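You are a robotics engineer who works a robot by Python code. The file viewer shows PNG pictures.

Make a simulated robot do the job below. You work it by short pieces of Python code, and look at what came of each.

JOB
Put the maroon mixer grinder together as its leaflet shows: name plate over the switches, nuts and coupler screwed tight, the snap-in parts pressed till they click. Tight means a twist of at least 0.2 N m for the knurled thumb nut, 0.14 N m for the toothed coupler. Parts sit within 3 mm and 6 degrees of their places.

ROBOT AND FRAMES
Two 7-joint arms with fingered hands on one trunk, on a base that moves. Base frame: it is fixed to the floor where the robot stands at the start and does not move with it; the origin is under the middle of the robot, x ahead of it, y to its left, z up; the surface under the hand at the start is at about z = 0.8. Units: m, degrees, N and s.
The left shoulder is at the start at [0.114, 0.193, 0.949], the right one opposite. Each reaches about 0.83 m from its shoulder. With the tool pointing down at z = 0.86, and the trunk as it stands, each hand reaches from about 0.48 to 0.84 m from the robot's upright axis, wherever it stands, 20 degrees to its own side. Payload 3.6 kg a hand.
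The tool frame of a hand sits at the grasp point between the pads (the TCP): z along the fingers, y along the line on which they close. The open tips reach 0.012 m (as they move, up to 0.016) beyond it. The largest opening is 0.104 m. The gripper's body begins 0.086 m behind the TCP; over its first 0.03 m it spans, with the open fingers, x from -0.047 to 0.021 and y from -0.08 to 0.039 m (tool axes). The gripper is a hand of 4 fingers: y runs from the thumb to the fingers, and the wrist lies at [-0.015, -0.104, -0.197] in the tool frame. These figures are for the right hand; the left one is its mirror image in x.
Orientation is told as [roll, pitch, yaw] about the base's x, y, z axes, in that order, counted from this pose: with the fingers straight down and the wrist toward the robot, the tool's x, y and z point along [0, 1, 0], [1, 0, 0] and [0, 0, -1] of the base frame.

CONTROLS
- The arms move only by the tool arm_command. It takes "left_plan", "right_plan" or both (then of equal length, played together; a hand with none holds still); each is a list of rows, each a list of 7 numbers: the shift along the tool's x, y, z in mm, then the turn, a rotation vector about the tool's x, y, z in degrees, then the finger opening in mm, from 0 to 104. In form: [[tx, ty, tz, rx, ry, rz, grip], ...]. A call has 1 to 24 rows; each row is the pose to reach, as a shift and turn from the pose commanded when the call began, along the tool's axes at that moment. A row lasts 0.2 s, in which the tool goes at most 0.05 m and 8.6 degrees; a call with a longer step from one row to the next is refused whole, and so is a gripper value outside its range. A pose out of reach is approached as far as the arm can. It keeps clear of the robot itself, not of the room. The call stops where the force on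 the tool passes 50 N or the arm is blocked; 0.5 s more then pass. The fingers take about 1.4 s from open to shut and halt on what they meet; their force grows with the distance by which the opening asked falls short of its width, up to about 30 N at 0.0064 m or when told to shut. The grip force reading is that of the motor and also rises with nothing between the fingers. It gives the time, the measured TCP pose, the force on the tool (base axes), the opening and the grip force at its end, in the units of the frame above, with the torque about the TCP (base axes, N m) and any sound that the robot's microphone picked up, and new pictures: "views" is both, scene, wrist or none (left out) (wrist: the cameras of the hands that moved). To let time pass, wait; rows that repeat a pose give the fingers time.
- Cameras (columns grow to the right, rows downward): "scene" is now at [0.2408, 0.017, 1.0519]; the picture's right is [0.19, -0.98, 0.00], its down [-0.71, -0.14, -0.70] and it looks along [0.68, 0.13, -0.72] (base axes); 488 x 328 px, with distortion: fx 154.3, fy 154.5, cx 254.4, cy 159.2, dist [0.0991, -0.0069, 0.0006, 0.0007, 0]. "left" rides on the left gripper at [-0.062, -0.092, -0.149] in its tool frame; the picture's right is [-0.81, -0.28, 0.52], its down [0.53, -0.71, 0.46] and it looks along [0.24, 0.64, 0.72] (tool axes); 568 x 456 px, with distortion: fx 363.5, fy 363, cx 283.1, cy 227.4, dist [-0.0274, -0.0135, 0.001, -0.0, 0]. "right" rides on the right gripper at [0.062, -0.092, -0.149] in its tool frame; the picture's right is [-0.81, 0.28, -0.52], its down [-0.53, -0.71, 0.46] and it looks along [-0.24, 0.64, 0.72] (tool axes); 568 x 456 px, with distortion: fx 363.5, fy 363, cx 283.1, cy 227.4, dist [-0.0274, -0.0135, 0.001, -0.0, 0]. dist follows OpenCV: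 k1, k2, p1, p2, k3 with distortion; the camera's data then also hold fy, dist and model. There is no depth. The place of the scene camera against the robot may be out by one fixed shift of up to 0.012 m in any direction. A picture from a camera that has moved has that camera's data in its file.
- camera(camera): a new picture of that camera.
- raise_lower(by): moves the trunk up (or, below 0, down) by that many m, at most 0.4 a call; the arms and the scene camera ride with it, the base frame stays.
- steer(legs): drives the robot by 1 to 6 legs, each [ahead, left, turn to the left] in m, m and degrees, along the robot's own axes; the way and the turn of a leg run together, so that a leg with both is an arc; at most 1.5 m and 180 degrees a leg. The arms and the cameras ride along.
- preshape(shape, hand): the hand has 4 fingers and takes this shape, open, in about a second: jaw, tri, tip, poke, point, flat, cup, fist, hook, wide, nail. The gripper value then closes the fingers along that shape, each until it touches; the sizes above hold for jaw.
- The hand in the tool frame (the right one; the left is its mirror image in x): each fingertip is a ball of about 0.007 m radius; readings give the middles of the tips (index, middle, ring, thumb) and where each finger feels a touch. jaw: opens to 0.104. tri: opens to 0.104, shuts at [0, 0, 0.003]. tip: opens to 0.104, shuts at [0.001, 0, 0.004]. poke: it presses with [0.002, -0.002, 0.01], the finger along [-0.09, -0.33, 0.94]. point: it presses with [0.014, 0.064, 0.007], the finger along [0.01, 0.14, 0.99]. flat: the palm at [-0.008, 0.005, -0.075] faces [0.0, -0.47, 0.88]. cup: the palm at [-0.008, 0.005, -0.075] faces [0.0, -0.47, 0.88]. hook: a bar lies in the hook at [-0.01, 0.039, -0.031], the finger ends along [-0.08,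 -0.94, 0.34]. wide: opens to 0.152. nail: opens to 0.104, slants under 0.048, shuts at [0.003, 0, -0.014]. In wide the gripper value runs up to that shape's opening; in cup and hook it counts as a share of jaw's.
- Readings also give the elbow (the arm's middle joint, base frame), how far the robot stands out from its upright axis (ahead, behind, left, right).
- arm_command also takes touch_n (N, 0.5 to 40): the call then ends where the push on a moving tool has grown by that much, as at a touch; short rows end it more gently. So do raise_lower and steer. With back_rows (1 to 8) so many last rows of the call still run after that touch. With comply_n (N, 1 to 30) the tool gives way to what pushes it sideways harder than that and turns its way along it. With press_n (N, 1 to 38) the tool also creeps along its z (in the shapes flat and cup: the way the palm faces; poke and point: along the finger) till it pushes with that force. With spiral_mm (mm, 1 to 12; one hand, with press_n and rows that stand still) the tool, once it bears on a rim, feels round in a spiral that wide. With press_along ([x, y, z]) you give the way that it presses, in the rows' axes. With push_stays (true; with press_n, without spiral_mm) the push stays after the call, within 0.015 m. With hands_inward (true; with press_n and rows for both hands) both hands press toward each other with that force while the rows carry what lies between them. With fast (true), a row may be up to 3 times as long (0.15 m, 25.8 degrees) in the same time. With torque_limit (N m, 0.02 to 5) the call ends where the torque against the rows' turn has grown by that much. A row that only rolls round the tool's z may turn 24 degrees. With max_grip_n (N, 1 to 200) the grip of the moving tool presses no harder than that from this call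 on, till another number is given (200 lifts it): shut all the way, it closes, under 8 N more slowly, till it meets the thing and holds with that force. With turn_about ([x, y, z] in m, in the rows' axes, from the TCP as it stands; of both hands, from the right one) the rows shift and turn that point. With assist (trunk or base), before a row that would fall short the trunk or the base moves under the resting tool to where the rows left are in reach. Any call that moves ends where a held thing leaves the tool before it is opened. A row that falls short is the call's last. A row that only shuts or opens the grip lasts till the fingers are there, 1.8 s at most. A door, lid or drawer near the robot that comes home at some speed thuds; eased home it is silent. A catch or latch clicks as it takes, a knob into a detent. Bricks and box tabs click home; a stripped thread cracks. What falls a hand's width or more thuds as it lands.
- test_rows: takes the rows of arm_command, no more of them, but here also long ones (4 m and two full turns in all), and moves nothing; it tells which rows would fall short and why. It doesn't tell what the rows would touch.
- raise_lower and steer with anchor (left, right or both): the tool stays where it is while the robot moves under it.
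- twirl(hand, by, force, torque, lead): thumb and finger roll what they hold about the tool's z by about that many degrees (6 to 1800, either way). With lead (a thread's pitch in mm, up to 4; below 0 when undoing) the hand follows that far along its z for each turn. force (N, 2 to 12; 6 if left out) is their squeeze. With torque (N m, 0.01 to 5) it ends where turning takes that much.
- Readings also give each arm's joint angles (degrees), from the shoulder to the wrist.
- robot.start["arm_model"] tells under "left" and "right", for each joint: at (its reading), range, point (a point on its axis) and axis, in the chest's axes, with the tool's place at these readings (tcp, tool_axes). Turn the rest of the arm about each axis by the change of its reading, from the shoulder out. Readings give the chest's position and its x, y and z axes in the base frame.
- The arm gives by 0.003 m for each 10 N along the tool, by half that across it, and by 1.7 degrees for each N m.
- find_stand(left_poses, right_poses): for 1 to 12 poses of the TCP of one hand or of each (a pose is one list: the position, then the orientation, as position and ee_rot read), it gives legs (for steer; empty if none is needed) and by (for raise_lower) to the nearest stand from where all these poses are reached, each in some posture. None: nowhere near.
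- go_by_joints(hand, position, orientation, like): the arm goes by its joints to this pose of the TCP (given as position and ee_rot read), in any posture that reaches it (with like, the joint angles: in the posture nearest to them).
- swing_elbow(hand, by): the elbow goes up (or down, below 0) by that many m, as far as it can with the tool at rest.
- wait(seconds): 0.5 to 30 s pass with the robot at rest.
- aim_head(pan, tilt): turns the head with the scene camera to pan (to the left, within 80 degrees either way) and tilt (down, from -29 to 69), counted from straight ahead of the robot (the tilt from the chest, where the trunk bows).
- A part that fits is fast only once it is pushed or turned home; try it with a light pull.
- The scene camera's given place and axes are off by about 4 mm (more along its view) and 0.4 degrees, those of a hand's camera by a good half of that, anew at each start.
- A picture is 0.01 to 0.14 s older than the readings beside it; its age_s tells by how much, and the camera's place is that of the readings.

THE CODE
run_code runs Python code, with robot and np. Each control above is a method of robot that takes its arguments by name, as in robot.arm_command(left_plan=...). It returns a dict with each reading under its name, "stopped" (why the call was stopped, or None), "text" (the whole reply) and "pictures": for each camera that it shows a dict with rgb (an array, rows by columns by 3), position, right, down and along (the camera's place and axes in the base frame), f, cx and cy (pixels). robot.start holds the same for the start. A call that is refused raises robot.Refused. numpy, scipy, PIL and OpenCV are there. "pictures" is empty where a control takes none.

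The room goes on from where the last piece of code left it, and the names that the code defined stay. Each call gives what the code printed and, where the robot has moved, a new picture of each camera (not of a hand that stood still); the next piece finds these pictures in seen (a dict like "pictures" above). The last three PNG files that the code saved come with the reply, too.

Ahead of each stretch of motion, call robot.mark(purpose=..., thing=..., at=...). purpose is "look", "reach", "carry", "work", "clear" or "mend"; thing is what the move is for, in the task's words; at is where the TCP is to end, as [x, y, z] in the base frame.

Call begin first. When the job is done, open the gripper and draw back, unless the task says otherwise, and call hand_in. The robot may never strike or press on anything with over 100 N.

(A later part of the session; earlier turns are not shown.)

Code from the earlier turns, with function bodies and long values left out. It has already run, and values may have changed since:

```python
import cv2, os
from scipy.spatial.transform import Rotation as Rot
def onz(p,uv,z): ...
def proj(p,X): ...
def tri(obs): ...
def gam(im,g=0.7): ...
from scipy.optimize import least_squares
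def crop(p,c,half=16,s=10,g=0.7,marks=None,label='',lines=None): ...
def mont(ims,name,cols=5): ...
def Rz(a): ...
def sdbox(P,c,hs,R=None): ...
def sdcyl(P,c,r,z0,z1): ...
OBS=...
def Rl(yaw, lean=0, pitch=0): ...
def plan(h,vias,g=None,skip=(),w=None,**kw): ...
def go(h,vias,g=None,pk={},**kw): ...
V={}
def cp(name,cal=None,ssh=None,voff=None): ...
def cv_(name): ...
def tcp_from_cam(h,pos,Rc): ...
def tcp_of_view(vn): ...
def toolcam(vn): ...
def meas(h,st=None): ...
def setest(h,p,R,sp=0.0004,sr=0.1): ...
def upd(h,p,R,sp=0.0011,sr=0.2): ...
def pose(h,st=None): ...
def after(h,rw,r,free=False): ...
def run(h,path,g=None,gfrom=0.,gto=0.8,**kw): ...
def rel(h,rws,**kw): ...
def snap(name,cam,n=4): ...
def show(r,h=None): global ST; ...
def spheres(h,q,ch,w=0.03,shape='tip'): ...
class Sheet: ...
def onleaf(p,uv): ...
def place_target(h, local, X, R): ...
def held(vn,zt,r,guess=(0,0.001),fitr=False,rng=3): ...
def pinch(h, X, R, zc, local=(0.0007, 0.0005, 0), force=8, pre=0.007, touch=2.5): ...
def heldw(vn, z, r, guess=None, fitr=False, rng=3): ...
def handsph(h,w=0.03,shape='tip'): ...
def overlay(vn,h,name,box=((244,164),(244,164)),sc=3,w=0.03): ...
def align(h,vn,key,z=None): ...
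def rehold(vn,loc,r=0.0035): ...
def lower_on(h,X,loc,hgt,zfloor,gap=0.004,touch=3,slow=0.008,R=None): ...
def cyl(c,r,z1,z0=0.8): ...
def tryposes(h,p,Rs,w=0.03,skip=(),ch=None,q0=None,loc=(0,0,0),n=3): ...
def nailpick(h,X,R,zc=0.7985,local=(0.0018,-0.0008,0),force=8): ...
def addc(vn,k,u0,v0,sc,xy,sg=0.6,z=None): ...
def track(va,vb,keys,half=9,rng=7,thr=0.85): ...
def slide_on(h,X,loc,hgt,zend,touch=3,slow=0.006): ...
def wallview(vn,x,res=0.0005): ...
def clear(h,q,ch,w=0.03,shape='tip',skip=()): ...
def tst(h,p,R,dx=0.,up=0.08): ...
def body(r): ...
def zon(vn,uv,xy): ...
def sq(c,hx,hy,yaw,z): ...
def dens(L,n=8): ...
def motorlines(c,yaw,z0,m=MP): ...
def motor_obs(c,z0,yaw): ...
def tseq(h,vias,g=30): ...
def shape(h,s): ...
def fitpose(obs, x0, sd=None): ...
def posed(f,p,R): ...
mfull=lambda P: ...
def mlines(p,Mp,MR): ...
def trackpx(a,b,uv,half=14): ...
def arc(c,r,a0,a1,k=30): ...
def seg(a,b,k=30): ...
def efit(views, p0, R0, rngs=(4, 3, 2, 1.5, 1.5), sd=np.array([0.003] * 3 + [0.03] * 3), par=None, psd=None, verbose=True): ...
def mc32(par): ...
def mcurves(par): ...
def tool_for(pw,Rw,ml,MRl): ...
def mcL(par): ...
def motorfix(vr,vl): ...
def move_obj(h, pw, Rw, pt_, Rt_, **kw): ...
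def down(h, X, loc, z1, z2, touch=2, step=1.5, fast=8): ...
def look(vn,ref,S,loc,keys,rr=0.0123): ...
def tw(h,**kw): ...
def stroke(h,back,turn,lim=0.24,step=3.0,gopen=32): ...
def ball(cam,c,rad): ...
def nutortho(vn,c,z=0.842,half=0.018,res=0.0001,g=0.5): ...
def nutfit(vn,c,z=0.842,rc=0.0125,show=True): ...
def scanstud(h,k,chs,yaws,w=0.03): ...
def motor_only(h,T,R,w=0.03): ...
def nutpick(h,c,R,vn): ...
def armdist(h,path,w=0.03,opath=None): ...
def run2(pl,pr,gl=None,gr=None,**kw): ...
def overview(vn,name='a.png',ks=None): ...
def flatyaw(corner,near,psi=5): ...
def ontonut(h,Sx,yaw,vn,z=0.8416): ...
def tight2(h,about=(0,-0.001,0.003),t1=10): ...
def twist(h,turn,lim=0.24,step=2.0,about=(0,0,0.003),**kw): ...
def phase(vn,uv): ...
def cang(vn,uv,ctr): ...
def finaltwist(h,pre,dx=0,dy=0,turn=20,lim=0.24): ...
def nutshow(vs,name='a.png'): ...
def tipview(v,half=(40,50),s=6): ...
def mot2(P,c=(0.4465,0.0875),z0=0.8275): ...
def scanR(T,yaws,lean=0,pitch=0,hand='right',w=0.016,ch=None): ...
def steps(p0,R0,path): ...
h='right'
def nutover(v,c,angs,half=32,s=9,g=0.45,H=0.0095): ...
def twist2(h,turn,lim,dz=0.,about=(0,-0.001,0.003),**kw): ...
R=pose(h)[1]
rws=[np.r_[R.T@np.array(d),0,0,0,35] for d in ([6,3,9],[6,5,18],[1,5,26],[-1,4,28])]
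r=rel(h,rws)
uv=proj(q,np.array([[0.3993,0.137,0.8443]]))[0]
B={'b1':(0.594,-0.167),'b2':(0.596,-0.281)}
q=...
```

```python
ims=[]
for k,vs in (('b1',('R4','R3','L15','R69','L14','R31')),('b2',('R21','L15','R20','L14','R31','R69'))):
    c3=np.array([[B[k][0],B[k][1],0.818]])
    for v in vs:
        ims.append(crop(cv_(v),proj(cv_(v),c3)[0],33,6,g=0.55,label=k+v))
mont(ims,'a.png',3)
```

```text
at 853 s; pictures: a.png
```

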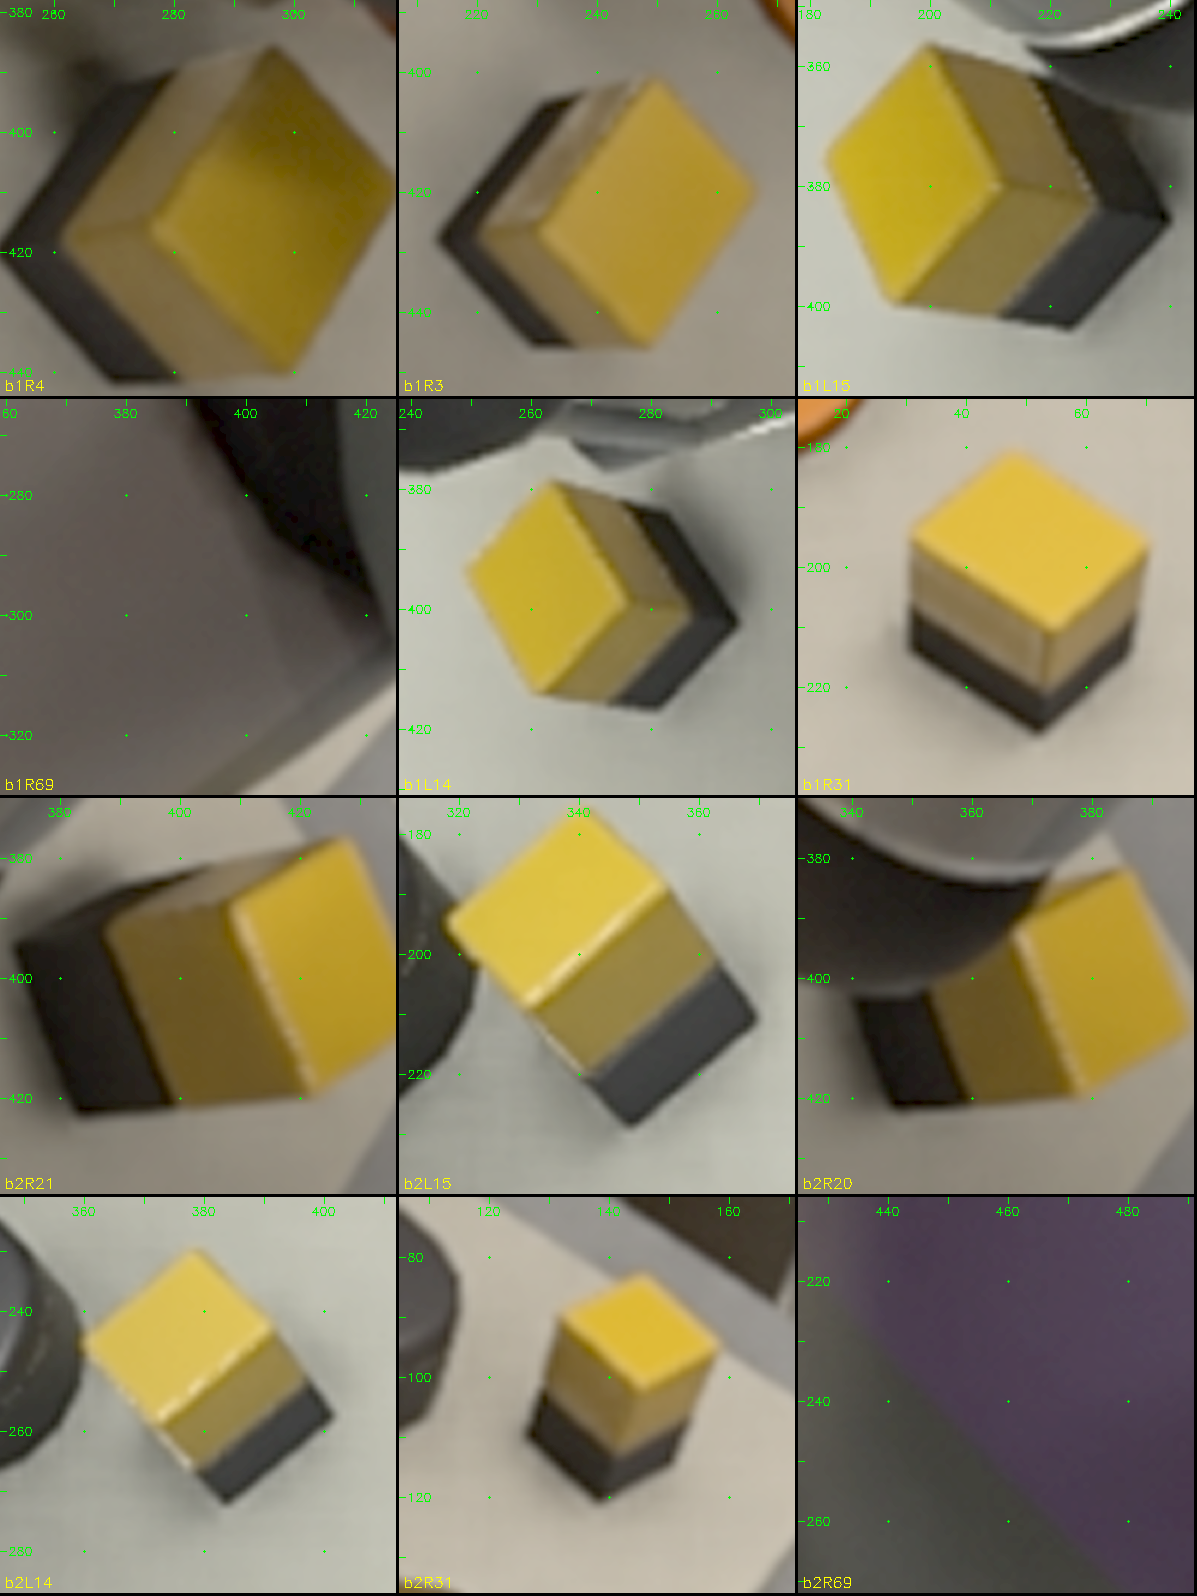

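```python
C={'b1':{'R4':[(296.5,385.5),(318,410),(299,440.5),(276,416.5)],'R3':[(249.5,401),(266.5,419.5),(249,446),(230.5,426.5)],'L15':[(199.5,356.5),(212,380),(194,399),(182.3,375.5)],'L14':[(263.5,378.5),(275.8,399),(261.3,414),(249,393.5)],'R31':[(48,181),(70.5,196.5),(54,210.5),(30.7,195)]},
'b2':{'L15':[(341,175),(354.5,189),(331.5,208.5),(317.8,194.5)],'L14':[(378.3,229.5),(391.5,243),(372.8,258.8),(359.5,245.5)],'R31':[(146,82.5),(158.5,94.5),(145.5,102),(131.7,90)]}}
def quad(v,uvs,z):
    X=onz(cv_(v),np.array(uvs,float),z);e=np.roll(X,-1,0)-X
    L=np.linalg.norm(e,axis=1)*1000;a=np.degrees(np.arctan2(e[:,1],e[:,0]))%180
    print(v,X.mean(0).round(4),L.round(1),a.round(0));return X
for k in C:
    X,e=tri([(cv_(v),np.mean(u,0)) for v,u in C[k].items()]);print(k,X,np.round(e,1).tolist())
    for v,u in C[k].items(): quad(v,u,X[2])
print(onz(cv_('R4'),np.array([252,418.]),0.805),onz(cv_('R4'),np.array([276,416.5]),0.829))
print(onz(cv_('L15'),np.array([240,385.5]),0.805),onz(cv_('L15'),np.array([212,380]),0.829))
```

```text
b1 [ 0.5926 -0.1678  0.8295] [[1.4, -0.1], [0.8, 0.6], [0.5, 2.0], [0.5, 0.4], [-1.7, -0.4]]
R4 [ 0.5924 -0.1673  0.8295] [13.5 14.8 13.  15.3] [ 84. 173.  86. 175.]
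R3 [ 0.5927 -0.1673  0.8295] [12.8 15.  13.1 15.1] [ 85. 176.  85. 175.]
L15 [ 0.5938 -0.1681  0.8295] [15.4 12.8 15.1 13.2] [175.  83. 177.  85.]
L14 [ 0.5932 -0.1677  0.8295] [15.2 12.6 15.3 13.2] [173.  84. 176.  83.]
R31 [ 0.5917 -0.1682  0.8295] [14.9 12.8 14.7 13. ] [173.  83. 174.  84.]
b2 [ 0.5945 -0.2827  0.831 ] [[0.7, 1.2], [0.3, 0.4], [-0.4, -1.3]]
L15 [ 0.5955 -0.2831  0.831 ] [13.  14.7 13.3 15.5] [164.  75. 167.  74.]
L14 [ 0.5949 -0.2828  0.831 ] [13.4 14.6 13.4 15.4] [166.  76. 169.  76.]
R31 [ 0.5936 -0.2818  0.831 ] [13.2 15.2 13.2 16.1] [164.  78. 168.  78.]
[ 0.5875 -0.161   0.805 ] [ 0.5855 -0.1603  0.829 ]
[ 0.5873 -0.1732  0.805 ] [ 0.5858 -0.1737  0.829 ]
at 853 s; pictures: none, as the robot has not moved
```

```python
def ortho(v,c,z,half=0.02,res=0.00008,g=0.6,grid=0.005):
    im=gam(nutortho(v,c,z=z,half=half,res=res),g).copy();n=im.shape[0]//2
    k=int(half/grid)
    for i in range(-k,k+1):
        for j in range(-k,k+1):
            cv2.drawMarker(im,(int(n+i*grid/res),int(n+j*grid/res)),(0,255,0) if (i or j) else (255,0,255),cv2.MARKER_CROSS,3 if (i or j) else 9,1)
    cv2.putText(im,v,(4,im.shape[0]-6),0,0.5,(0,255,255),1);return im
ims=[ortho(v,(0.447,0.060),0.9025,half=0.016) for v in ('L26','L31','L39','L24','L30','L34')]
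mont(ims,'a.png',3)
```

```text
at 853 s; pictures: a.png
```

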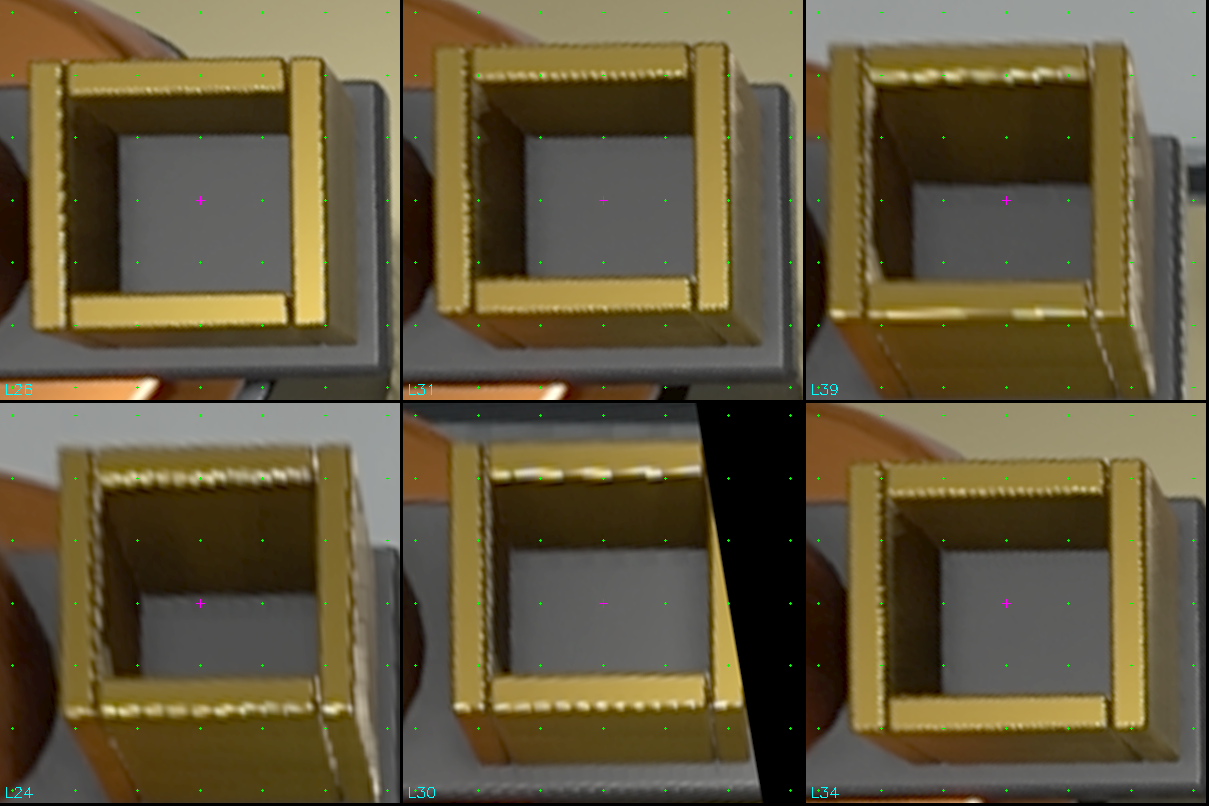

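```python
def mot2(P,c=(0.4475,0.089),z0=0.8275):
    d=[sdcyl(P,c,0.0285,z0,z0+0.05),sdbox(P,(c[0],c[1],z0+0.063),(0.012,0.041,0.002)),
       sdbox(P,(c[0],c[1]+0.028,z0+0.07),(0.0107,0.0117,0.005)),sdbox(P,(c[0],c[1]-0.028,z0+0.07),(0.0107,0.0117,0.005)),
       sdcyl(P,c,0.0117,z0,z0+0.095),sdcyl(P,c,0.004,z0,z0+0.141),sdcyl(P,c,0.022,z0,z0+0.06)]
    return np.min(d,0)
print('right holder');
for ln in (0,8): print(ln,end=' ');scanR(np.array([0.4475,0.061,0.9155]),[0],lean=ln,w=0.022)
print('left holder')
for ln in (0,-10,-18,-25): print(ln,end=' ');scanR(np.array([0.4475,0.117,0.9155]),[0],lean=ln,w=0.022)
print('b1');tryposes('right',(0.593,-0.1678,0.828),[(84.5,0),(84.5,-18),(-95.5,0),(-95.5,-18)],w=0.022,skip=('b1',))
print('b2');tryposes('right',(0.5945,-0.2827,0.828),[(-14,0),(-14,-18)],w=0.022,skip=('b2',))
```

```text
right holder
0 0 err 0 0 motor [(4, 0.004), (0, 0.005), (5, 0.023)] hous 0.140 [ 117.    8.  -95.  114. -130.   96.  -75.]
8 0 err 0 0 motor [(4, 0.004), (0, 0.005), (5, 0.025)] hous 0.145 [ 114.   13.  -93.  118. -134.   92.  -72.]
left holder
0 0 err 0 0 motor [(15, -0.004), (4, 0.004), (0, 0.005)] hous 0.084 [ 117.   -2.  -95.  103. -129.   96.  -75.]
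-10 0 err 0 0 motor [(15, 0.002), (4, 0.004), (0, 0.005)] hous 0.077 [ 119.   -9.  -97.   96. -125.  101.  -80.]
-18 0 err 0 0 motor [(4, 0.004), (0, 0.005), (15, 0.009)] hous 0.067 [ 121.  -14.  -99.   89. -122.  104.  -85.]
-25 0 err 0 0 motor [(4, 0.005), (0, 0.005), (15, 0.015)] hous 0.058 [ 122.  -19. -101.   83. -119.  107.  -89.]
b1
(84.5, 0) err 30 22 [(0.032, 'table', 1), (0.048, 'wa', 4), (0.079, 'sw', 13)] [ 138.   34. -147.   99. -112.    1. -172.]
(84.5, -18) err 6 5 [(0.022, 'wa', 4), (0.039, 'table', 1), (0.067, 'knob', 5)] [ 136.   34. -147.   89. -164.  -15. -130.]
(-95.5, 0) err 0 0 [(0.027, 'wa', 0), (0.044, 'table', 1), (0.062, 'knob', 1)] [ 103.   12.  -84.   62. -128.  114.  -39.]
(-95.5, -18) err 0 0 [(0.028, 'wa', 0), (0.042, 'table', 1), (0.057, 'knob', 1)] [ 107.   -6.  -93.   18. -117.  110.  -67.]
b2
(-14, 0) err 0 0 [(0.002, 'knob', 0), (0.029, 'side', 13), (0.044, 'table', 1)] [ 114.   53. -106.  101. -136.   59. -100.]
(-14, -18) err 0 0 [(0.003, 'knob', 0), (0.042, 'table', 1), (0.046, 'side', 13)] [ 118.   43. -111.   97. -137.   75. -102.]
at 853 s; pictures: none, as the robot has not moved
```

```python
OBS['motor']=lambda P:mot2(P)
LOC=np.array([0.0006,0.0002,0.0035])
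def tgt(X,R,loc=None): return np.array(X,float)-R@(LOC if loc is None else np.array(loc))
Rb=Rl(-14,-18);Xb=np.array([0.5942,-0.2825,0.824]);Tb=tgt(Xb,Rb)
path=plan(h,[(np.array([0.385,0.14,0.93]),Rl(54,-12)),(np.array([0.39,0.02,0.99]),Rl(40,-12)),(np.array([0.56,-0.24,0.93]),Rl(-8,-17)),(Tb+[0,0,0.032],Rb)],22,vmax=0.04)
print(steps(*pose(h),path))
```

```text
check right 17 rows; unreach [] clear [(0.019, 'b2', 'row16', 's0'), (0.027, 'knob', 'row16', 's0'), (0.032, 'motor', 'row0', 's0')] q [ 118.   44. -106.   99. -135.   79. -106.]
every row is in reach
(np.float64(0.039), np.float64(5.9))
at 853 s; pictures: scene
```

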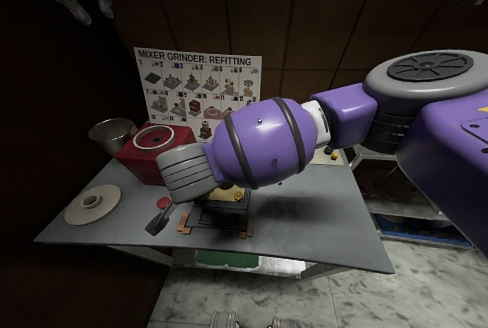

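```python
robot.mark(purpose='reach',thing='brush',at=Tb.tolist())
r=run(h,path,23,max_grip_n=8)
_=snap('R138','right',8)
def boxcurves(hx,hy,H,top=True):
    c=np.array([[hx,hy],[hx,-hy],[-hx,-hy],[-hx,hy]]);t=np.linspace(0.12,0.88,8)[:,None]
    return [np.c_[c[i]*(1-t)+c[(i+1)%4]*t,np.zeros(8)] for i in range(4)]
def boxlines(q,p,R,hx,hy,H):
    T_=p+np.array([[hx,hy,0],[hx,-hy,0],[-hx,-hy,0],[-hx,hy,0],[hx,hy,0]])@R.T;B_=T_-H*R[:,2]
    return [proj(q,T_),proj(q,B_)]+[proj(q,np.array([T_[i],B_[i]])) for i in range(4)]
q=cp('R138');pb=np.array([0.5945,-0.2827,0.829])
mont([crop(q,proj(q,pb[None]-[0,0,0.01])[0],45,8,g=0.6),crop(q,proj(q,pb[None]-[0,0,0.01])[0],45,8,g=0.6,lines=boxlines(q,pb,Rz(-14),0.0066,0.0076,0.024))],'a.png')
```

```text
t 857.1 right [0.5916, -0.2799, 0.8599] [-18.0, 0.5, -13.8] F [0.5, 0.4, 0.0] T [-0.03, -0.05, 0.04] w 0.0206 gf 0.2 q [118, 45, -105, 100, -135, 79, -106] el [ 0.33 -0.42  1.13]
   est [ 0.5921 -0.2803  0.8598] [-18.     0.42 -13.83]
at 857 s; pictures: scene, right, a.png
```

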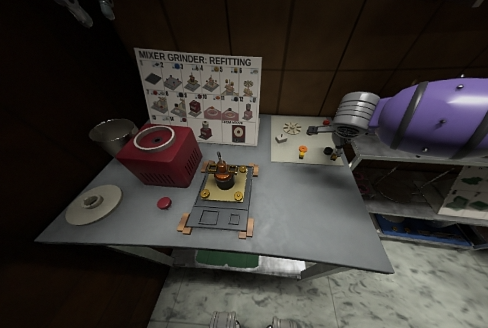

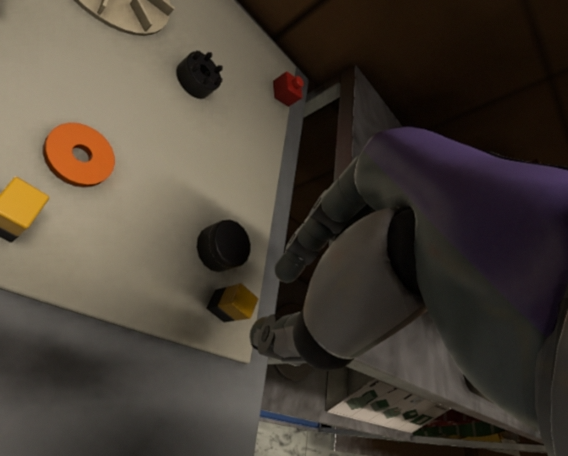

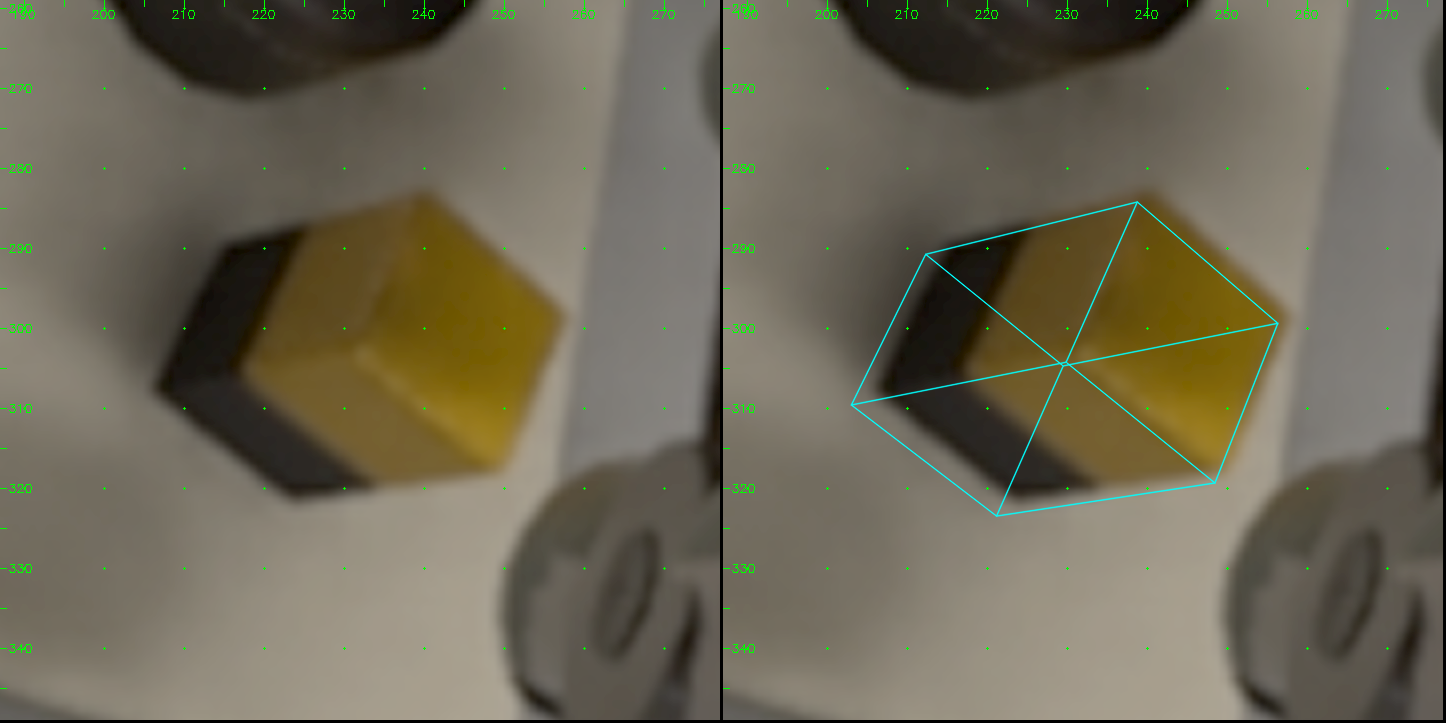

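```python
def boxfit(obs,p0,R0,dims,sdp=(.01,.01,.002),sdr=(.003,.003,.3),sdd=(.0003,.0003,.002),zb=None,verbose=True):
    # obs: list of (cam,[(sx,sy,level,u,v)]) ; level 0 top, 1 bottom ; p0 top centre
    p0=np.array(p0,float);dims=np.array(dims,float)
    def f(x):
        R=cv2.Rodrigues(x[3:6].copy())[0]@R0;d=dims+x[6:];e=[]
        for cam,L in obs:
            L=np.array(L,float);X=p0+x[:3]+(L[:,:3]*[d[0],d[1],-d[2]])@R.T
            e.append(((proj(cam,X)-L[:,3:])/0.5).ravel())
        e+= [x[:3]/sdp,x[3:6]/sdr,x[6:]/sdd]
        if zb is not None: e.append([(p0[2]+x[2]-d[2]-zb)/0.0006])
        return np.concatenate(e)
    s=least_squares(f,np.zeros(9),x_scale=[1e-3]*3+[1e-2]*3+[1e-3]*3);x=s.x;R=cv2.Rodrigues(x[3:6].copy())[0]@R0
    n=sum(len(L) for _,L in obs)*2
    if verbose: print('box top',(p0+x[:3]).round(4),'rpy',Rot.from_matrix(R).as_euler('xyz',degrees=True).round(1),'dims',((dims+x[6:])*[2000,2000,1000]).round(1),'rms %.2f'%(np.sqrt(np.mean(f(x)[:n]**2))*0.5))
    return p0+x[:3],R,dims+x[6:]
pb,Rbr,dB=boxfit([(cp('R138'),[(1,1,0,240.3,282.7),(1,-1,0,258,299),(-1,-1,0,249.8,317.7),(-1,1,0,231.8,302.5),(1,1,1,215.3,289.7),(-1,1,1,206.3,307.3),(-1,-1,1,223.5,321.3)])],(0.5945,-0.2827,0.828),Rz(-14),(0.0066,0.0076,0.022),sdp=(.01,.01,.01),zb=0.805)
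```

```text
box top [ 0.5961 -0.2845  0.828 ] rpy [  0.   -0.  -15.2] dims [12.9 15.2 23. ] rms 0.26
at 857 s; pictures: none, as the robot has not moved
```

```python
Rb=Rl(-15,-18);Xb=np.array([0.5954,-0.2839,0.8235]);Tb=tgt(Xb,Rb)
robot.mark(purpose='reach',thing='brush',at=Tb.tolist())
r=run(h,[(Tb+[0,0,z],Rb) for z in(0.022,0.012,0.005,0.0015,0)],22)
_=snap('R139','right',6)
mont([tipview('R139',(45,50),8)],'a.png')
```

```text
t 858.5 right [0.5967, -0.2838, 0.8266] [-18.1, 0.0, -15.1] F [-0.4, 0.3, -0.7] T [-0.02, -0.02, 0.0] w 0.0192 gf 0.1 q [114, 43, -107, 96, -138, 77, -104] el [ 0.33 -0.42  1.12]
   est [ 0.5958 -0.2835  0.8269] [-18.03   0.   -15.03]
at 858 s; pictures: scene, right, a.png
```

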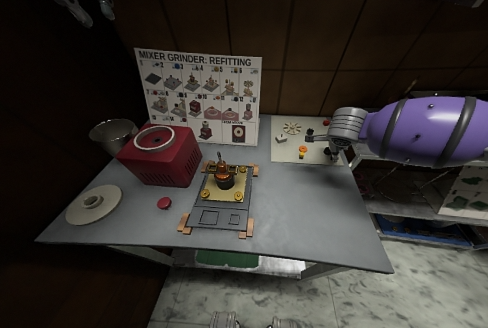

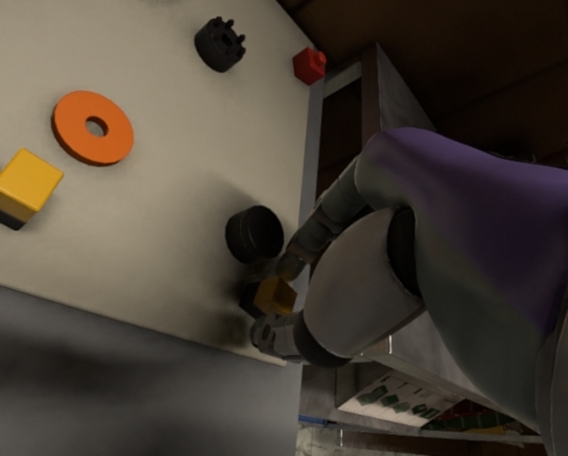

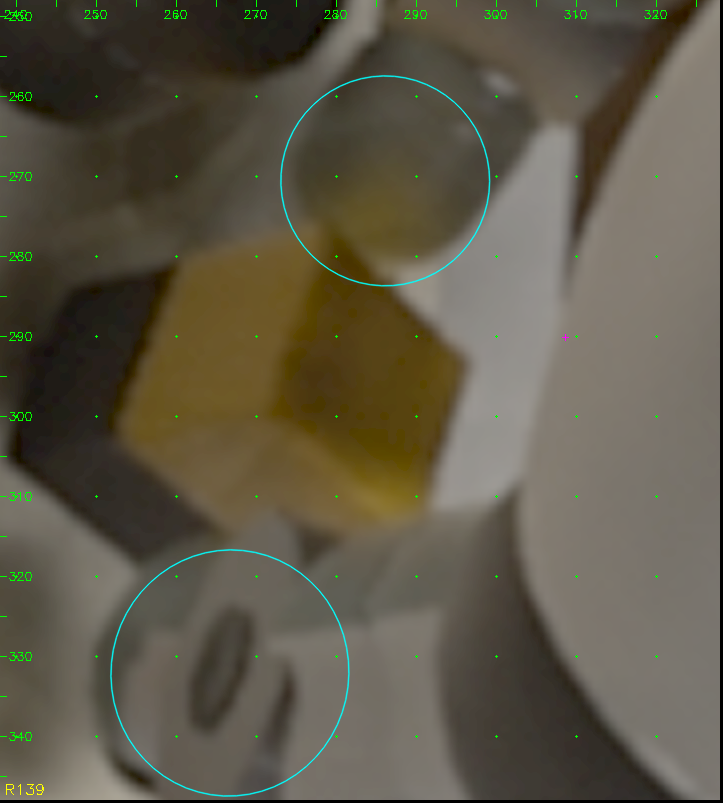

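```python
o138=(cp('R138'),[(1,1,0,240.3,282.7),(1,-1,0,258,299),(-1,-1,0,249.8,317.7),(-1,1,0,231.8,302.5),(1,1,1,215.3,289.7),(-1,1,1,206.3,307.3),(-1,-1,1,223.5,321.3)])
o139=(cp('R139'),[(1,1,0,279,275.7),(1,-1,0,297,293),(-1,-1,0,291,313),(-1,1,0,271.5,299),(1,1,1,246.8,284),(-1,1,1,238.8,305.3)])
pb,Rbr,dB=boxfit([o139],(0.5955,-0.284,0.828),Rz(-15),(0.0065,0.0076,0.023),sdp=(.01,.01,.01),sdd=(.0002,.0002,.0005),zb=0.805)
pb2,_,_=boxfit([o138,o139],(0.5955,-0.284,0.828),Rz(-15),(0.0065,0.0076,0.023),sdp=(.01,.01,.01))
p,R=pose(h);print(p+R@LOC)
```

```text
box top [ 0.5963 -0.2847  0.8284] rpy [  0.    0.  -12.6] dims [12.9 15.1 23.3] rms 0.50
box top [ 0.5953 -0.2828  0.8301] rpy [ -0.  -0. -14.] dims [12.7 14.9 23. ] rms 0.49
[ 0.5959 -0.2842  0.8233]
at 858 s; pictures: none, as the robot has not moved
```

```python
r=rel(h,[[0,0,0,0,0,0,0]],max_grip_n=7);print(r['right_fingertips'])
_=snap('R140','right',6)
mont([tipview('R140',(50,45),9)],'a.png')
```

```text
t 859.8 right [0.5965, -0.2839, 0.8266] [-18.1, 0.0, -15.1] F [0.3, -0.2, -1.5] T [0.05, -0.01, -0.02] w 0.0053 gf 7.2 q [114, 43, -107, 96, -138, 77, -104] el [ 0.33 -0.42  1.12]
  >> right_touch: [[0.0002, 0.007, 0.0045], -, -, [-0.0003, -0.0073, 0.0036]]
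   est [ 0.596  -0.2837  0.8268] [-18.05   0.01 -15.06]
[[0.0014, 0.0108, 0.0053], [-0.0084, -0.0028, -0.0527], [-0.0245, -0.0065, -0.0606], [0.0, -0.0131, 0.0033]]
at 860 s; pictures: scene, right, a.png
```

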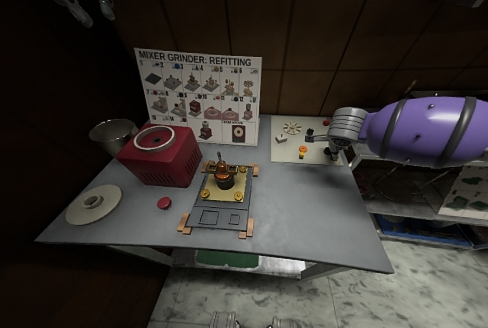

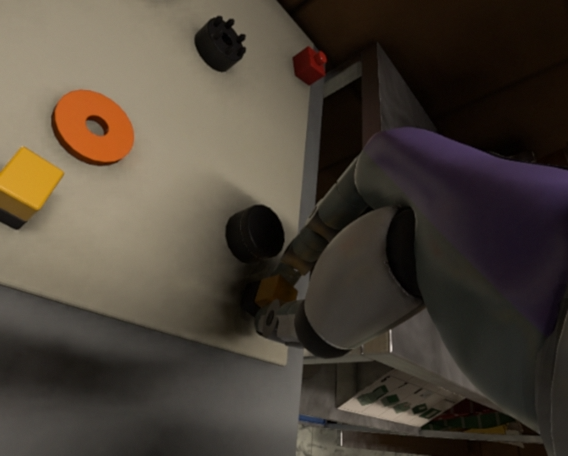

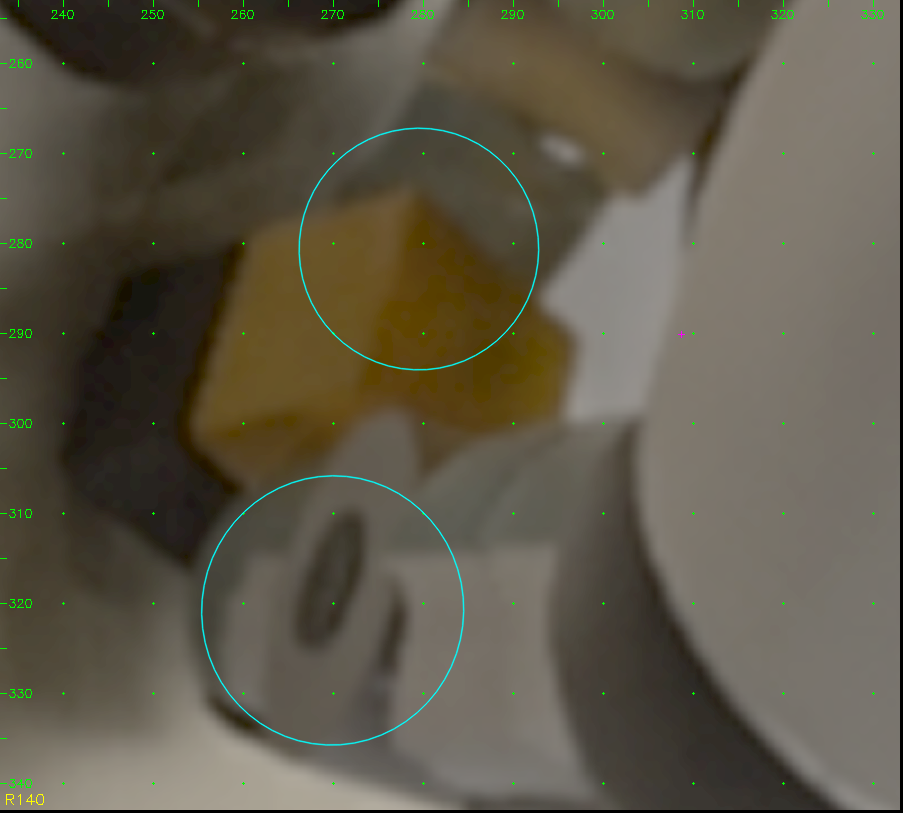

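```python
del OBS['b2']
p,R=pose(h)
Rh=Rz(15)@R
off=pb+R[:,1]*0.001-p   # top centre relative to TCP
off=Rz(15)@off;print(off)
Th=np.array([0.4475,0.1175,0.9175+0.023])-off
path=plan(h,[(p+[0,0,0.05],R),(np.array([0.52,-0.12,1.0]),Rz(8)@R),(np.array([0.447,0.122,1.025]),Rh),(Th+[0,0.003,0.03],Rh),(Th,Rh)],0,w=0.008,vmax=0.04)
print(steps(p,R,path), min(x[0] for x in armdist(h,path,0.008)))
for pp,RR in path[-9:]: print(pp.round(3),mot2((pp+off-[0,0,0.023])[None]).round(3))
```

```text
[ 0.0016 -0.0008  0.0016]
check right 17 rows; unreach [] clear [(0.015, 'motor', 'row16', 's0'), (0.017, 'knob', 'row0', 's0'), (0.054, 'side', 'row0', 's13')] q [ 125.  -14.  -98.   90. -118.  105.  -85.]
every row is in reach
(np.float64(0.039), np.float64(1.4)) 0.061
[ 0.502 -0.06   1.006] [0.145]
[ 0.491 -0.023  1.01 ] [0.118]
[0.479 0.015 1.014] [0.082]
[0.468 0.052 1.018] [0.049]
[0.457 0.089 1.022] [0.032]
[0.448 0.118 1.016] [0.036]
[0.446 0.121 0.982] [0.028]
[0.446 0.12  0.953] [0.02]
[0.446 0.118 0.939] [0.015]
at 860 s; pictures: scene
```

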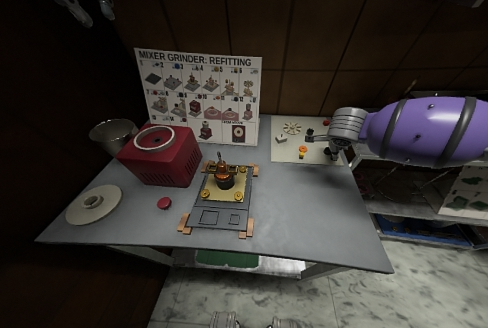

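```python
robot.mark(purpose='carry',thing='brush',at=(Th-[0,0,0.024]).tolist())
r=run(h,path,0)
_=snap('R141','right',10)
q=cp('R141')
mont([crop(q,(265,305),(65,55),9,g=0.55)],'a.png')
```

```text
t 863.9 right [0.4482, 0.118, 0.9384] [-18.1, 0.0, -0.3] F [0.2, 0.2, -0.4] T [-0.01, 0.0, 0.0] w 0.005 gf 6.9 q [124, -14, -98, 90, -119, 105, -85] el [ 0.38 -0.12  1.17]
  >> right_touch: [[0.0011, 0.0068, 0.0047], -, -, [0.0011, -0.0071, 0.0038]]
   est [0.4476 0.1181 0.9385] [-18.09   0.    -0.24]
at 864 s; pictures: scene, right, a.png
```

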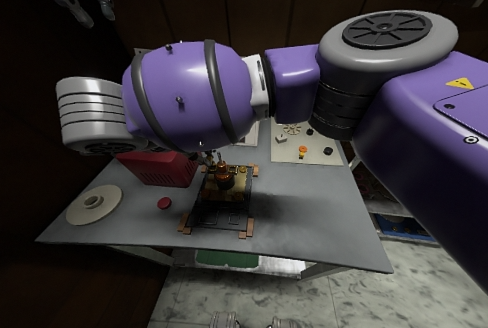

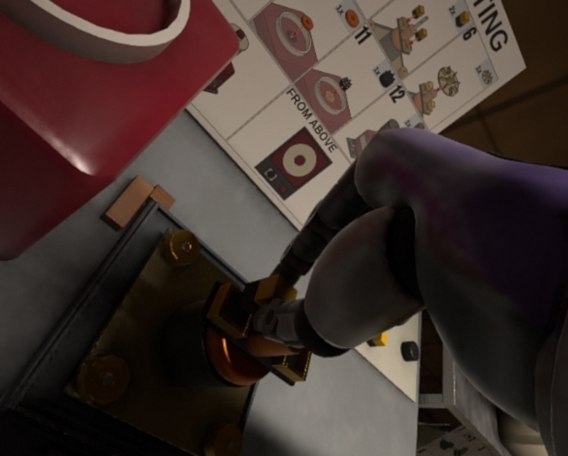

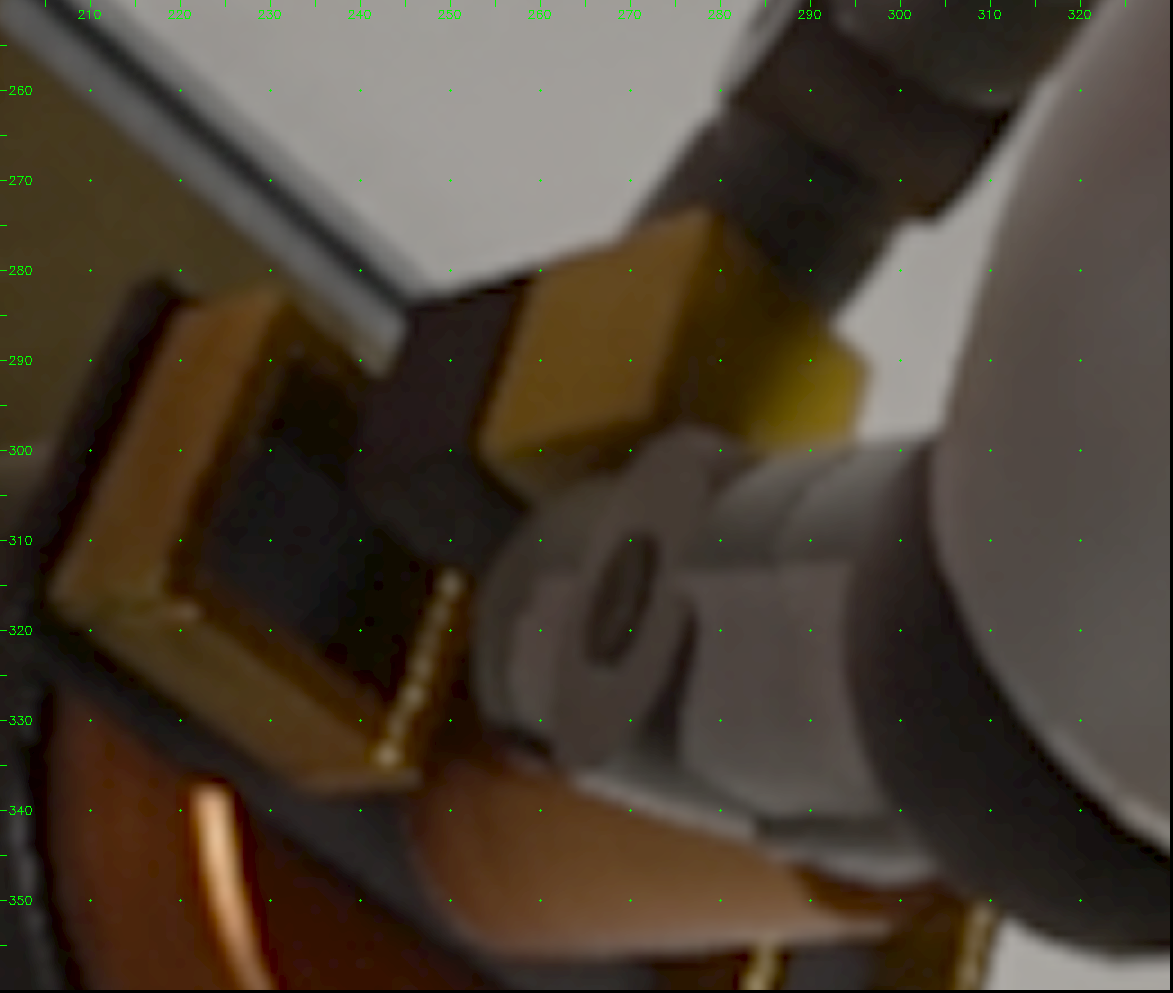

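```python
q=cp('R141');P_,R_=tcp_of_view('R141')
oh1=(q,[(1,1,0,231,281.7),(-1,1,0,218,315),(-1,-1,0,246.5,336.5),(-1,1,1,205.3,317),(1,1,1,220.5,283.7),(-1,-1,1,233.5,338.3)])
ph,Rhh,dH=boxfit([oh1],(0.4475,0.117,0.9025),Rz(0),(0.0107,0.0117,0.010),sdp=(.01,.01,.001),sdr=(.003,.003,.03),sdd=(.0002,.0002,.001))
ob=(q,[(1,1,0,278.7,273),(1,-1,0,296.7,290.7),(-1,1,0,272,297),(1,1,1,245.5,284),(-1,1,1,238.8,303.5)])
pbh,Rbh,_=boxfit([ob],P_+off,Rz(0),(0.0065,0.0076,0.0232),sdp=(.001,.002,.0005),sdr=(.05,.03,.05),sdd=(.0001,.0001,.0003))
print('bottom',pbh-Rbh[:,2]*0.0232)
mont([crop(q,(255,305),(55,45),9,g=0.5,lines=boxlines(q,ph,Rhh,*dH)+boxlines(q,pbh,Rbh,*dB))],'a.png')
```

```text
box top [0.4486 0.1132 0.9027] rpy [0.  0.  0.7] dims [21.7 23.3 10.4] rms 0.46
box top [0.4497 0.1169 0.9401] rpy [0.6 2.  1.8] dims [13.  15.2 23.3] rms 0.56
bottom [0.4489 0.1172 0.917 ]
at 864 s; pictures: a.png
```

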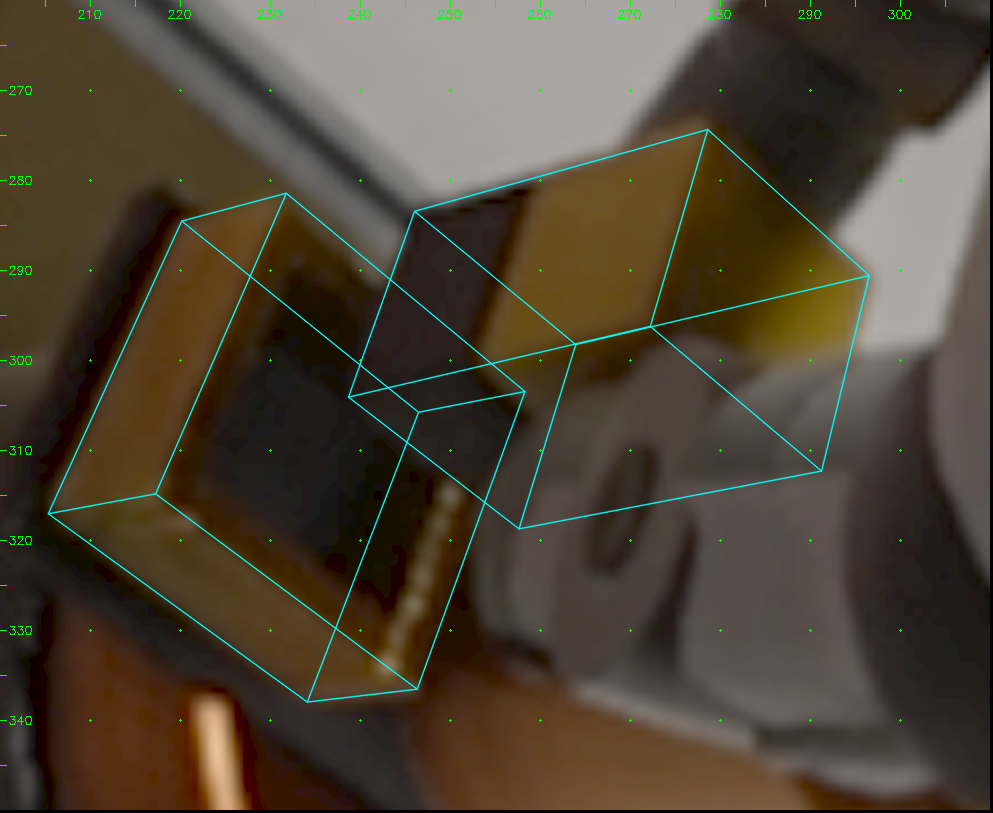

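```python
p,R=pose(h)
r=go(h,[(p+[0.0002,-0.0033,-0.0105],R)],0,pk=dict(n=3),touch_n=2)
_=snap('R142','right',10)
q=cp('R142')
mont([crop(q,(255,305),(55,45),10,g=0.45)],'a.png')
```

```text
t 865.0 right [0.4452, 0.1136, 0.9274] [-18.1, -0.1, -0.1] F [-0.4, -0.4, -0.1] T [0.02, 0.01, -0.03] w 0.005 gf 7.0 q [123, -13, -98, 91, -120, 106, -85] el [ 0.38 -0.12  1.16]
  >> right_touch: [[0.0005, 0.0065, 0.0053], -, -, [0.0009, -0.0075, 0.0044]]
   est [0.4474 0.1139 0.9278] [-18.1   -0.05  -0.18]
at 865 s; pictures: scene, right, a.png
```

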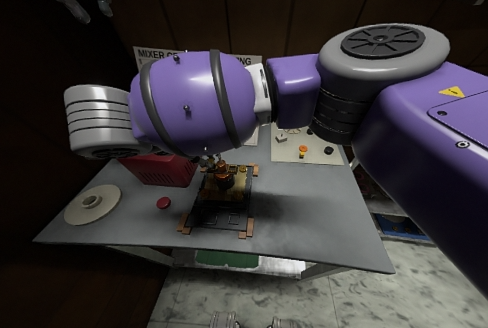

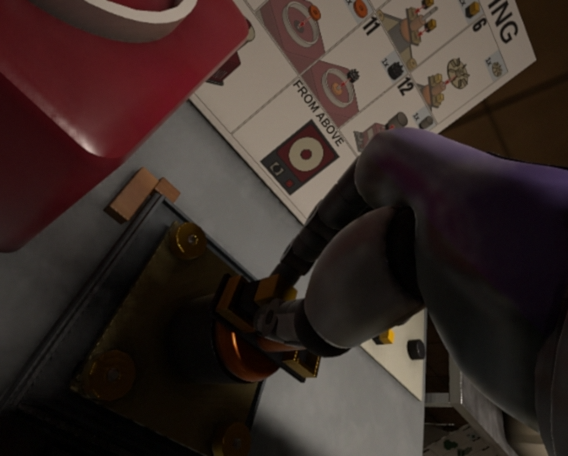

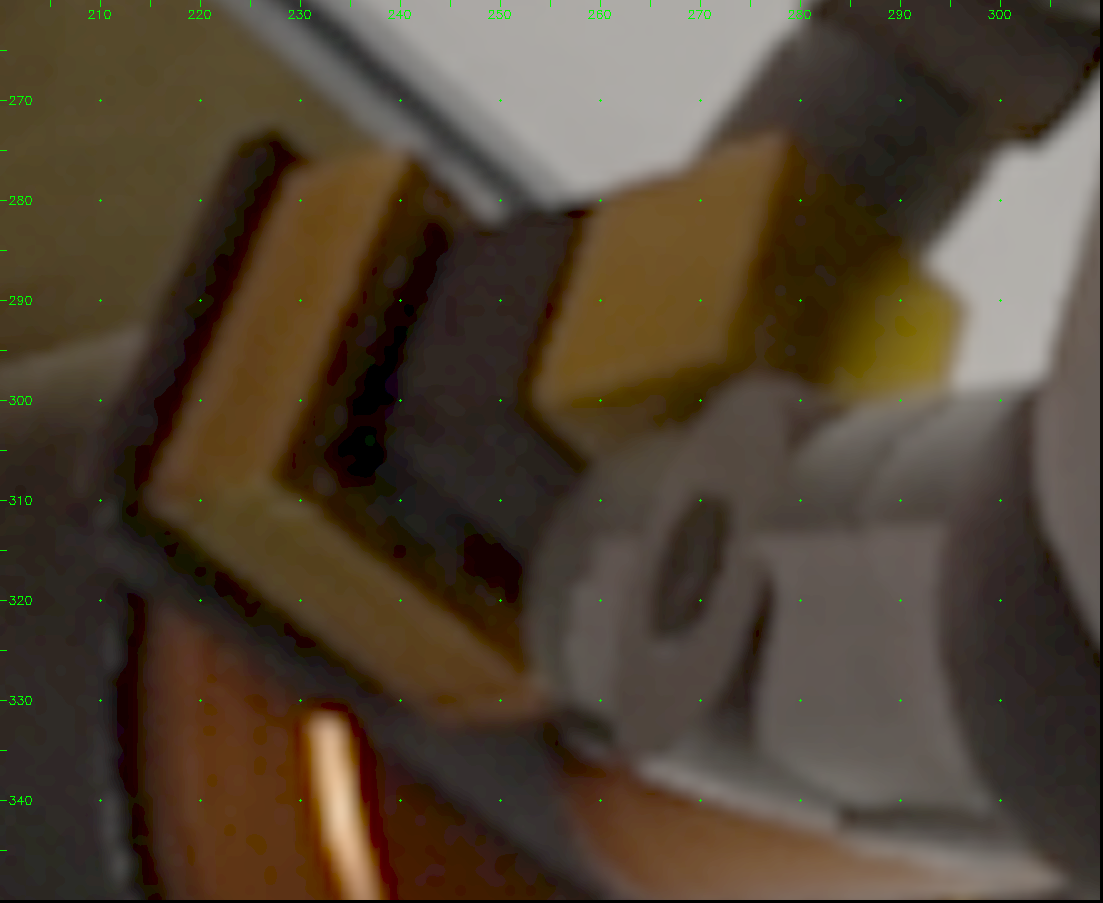

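```python
q=cp('R142');P2,R2=tcp_of_view('R142')
oh2=(q,[(1,1,0,240.7,274.5),(-1,1,0,227.5,308.7),(-1,1,1,213.7,311),(1,1,1,229.5,276.7),(-1,-1,1,243,332.5)])
ph2,Rhh2,dH=boxfit([oh2],(0.4475,0.115,0.9025),Rz(0.5),(0.0108,0.0117,0.0102),sdp=(.01,.01,.0003),sdr=(.003,.003,.02),sdd=(.0001,.0001,.0004))
bl=R_.T@(pbh-Rbh[:,2]*0.0232-P_);bb=P2+R2@bl;print('brush bottom',bb,'offset',(ph2-bb)*1000)
boxfit([oh1,oh2],(0.4475,0.115,0.9025),Rz(0.5),(0.0108,0.0117,0.0102),sdp=(.01,.01,.01),sdr=(.003,.003,.02),sdd=(.0001,.0001,.0004));
```

```text
box top [0.4485 0.1128 0.9025] rpy [ 0.1 -0.   0.8] dims [21.7 23.3 10.3] rms 0.51
brush bottom [0.448  0.1138 0.9063] offset [ 0.4398 -1.0824 -3.8237]
box top [0.4488 0.1127 0.9021] rpy [ 0.1 -0.   0.8] dims [21.8 23.3 10.4] rms 0.54
at 865 s; pictures: none, as the robot has not moved
```

```python
def down(h): return (pose(h)[1].T@np.array([0,0,-1.])).tolist()
def sink(h,dxy,n,force,g=0,**kw):
    d=pose(h)[1].T@np.r_[dxy,0.]
    r=rel(h,[np.r_[d,0,0,0,g]]*n,press_n=force,press_along=down(h),**kw);print(r[h+'_fingertips'][0],r[h+'_fingertips'][3]);return r
r=sink(h,(0.3,-0.8),20,2.5)
_=snap('R143','right',8)
mont([crop(cp('R143'),(262,300),(55,45),10,g=0.45)],'a.png')
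```

```text
t 869.1 right [0.4464, 0.1113, 0.9229] [-18.1, -0.1, -0.2] F [0.1, -1.7, 3.0] T [0.02, 0.03, -0.01] w 0.0055 gf 7.0 q [122, -13, -98, 91, -121, 105, -84] el [ 0.38 -0.12  1.16]
  >> right_touch: [[0.0013, 0.0066, 0.0041], -, -, [0.0021, -0.0076, 0.003]]
   est [0.4464 0.1113 0.9229] [-18.1  -0.1  -0.2]
[0.0011, 0.0093, 0.0047] [0.0023, -0.011, 0.003]
at 869 s; pictures: scene, right, a.png
```

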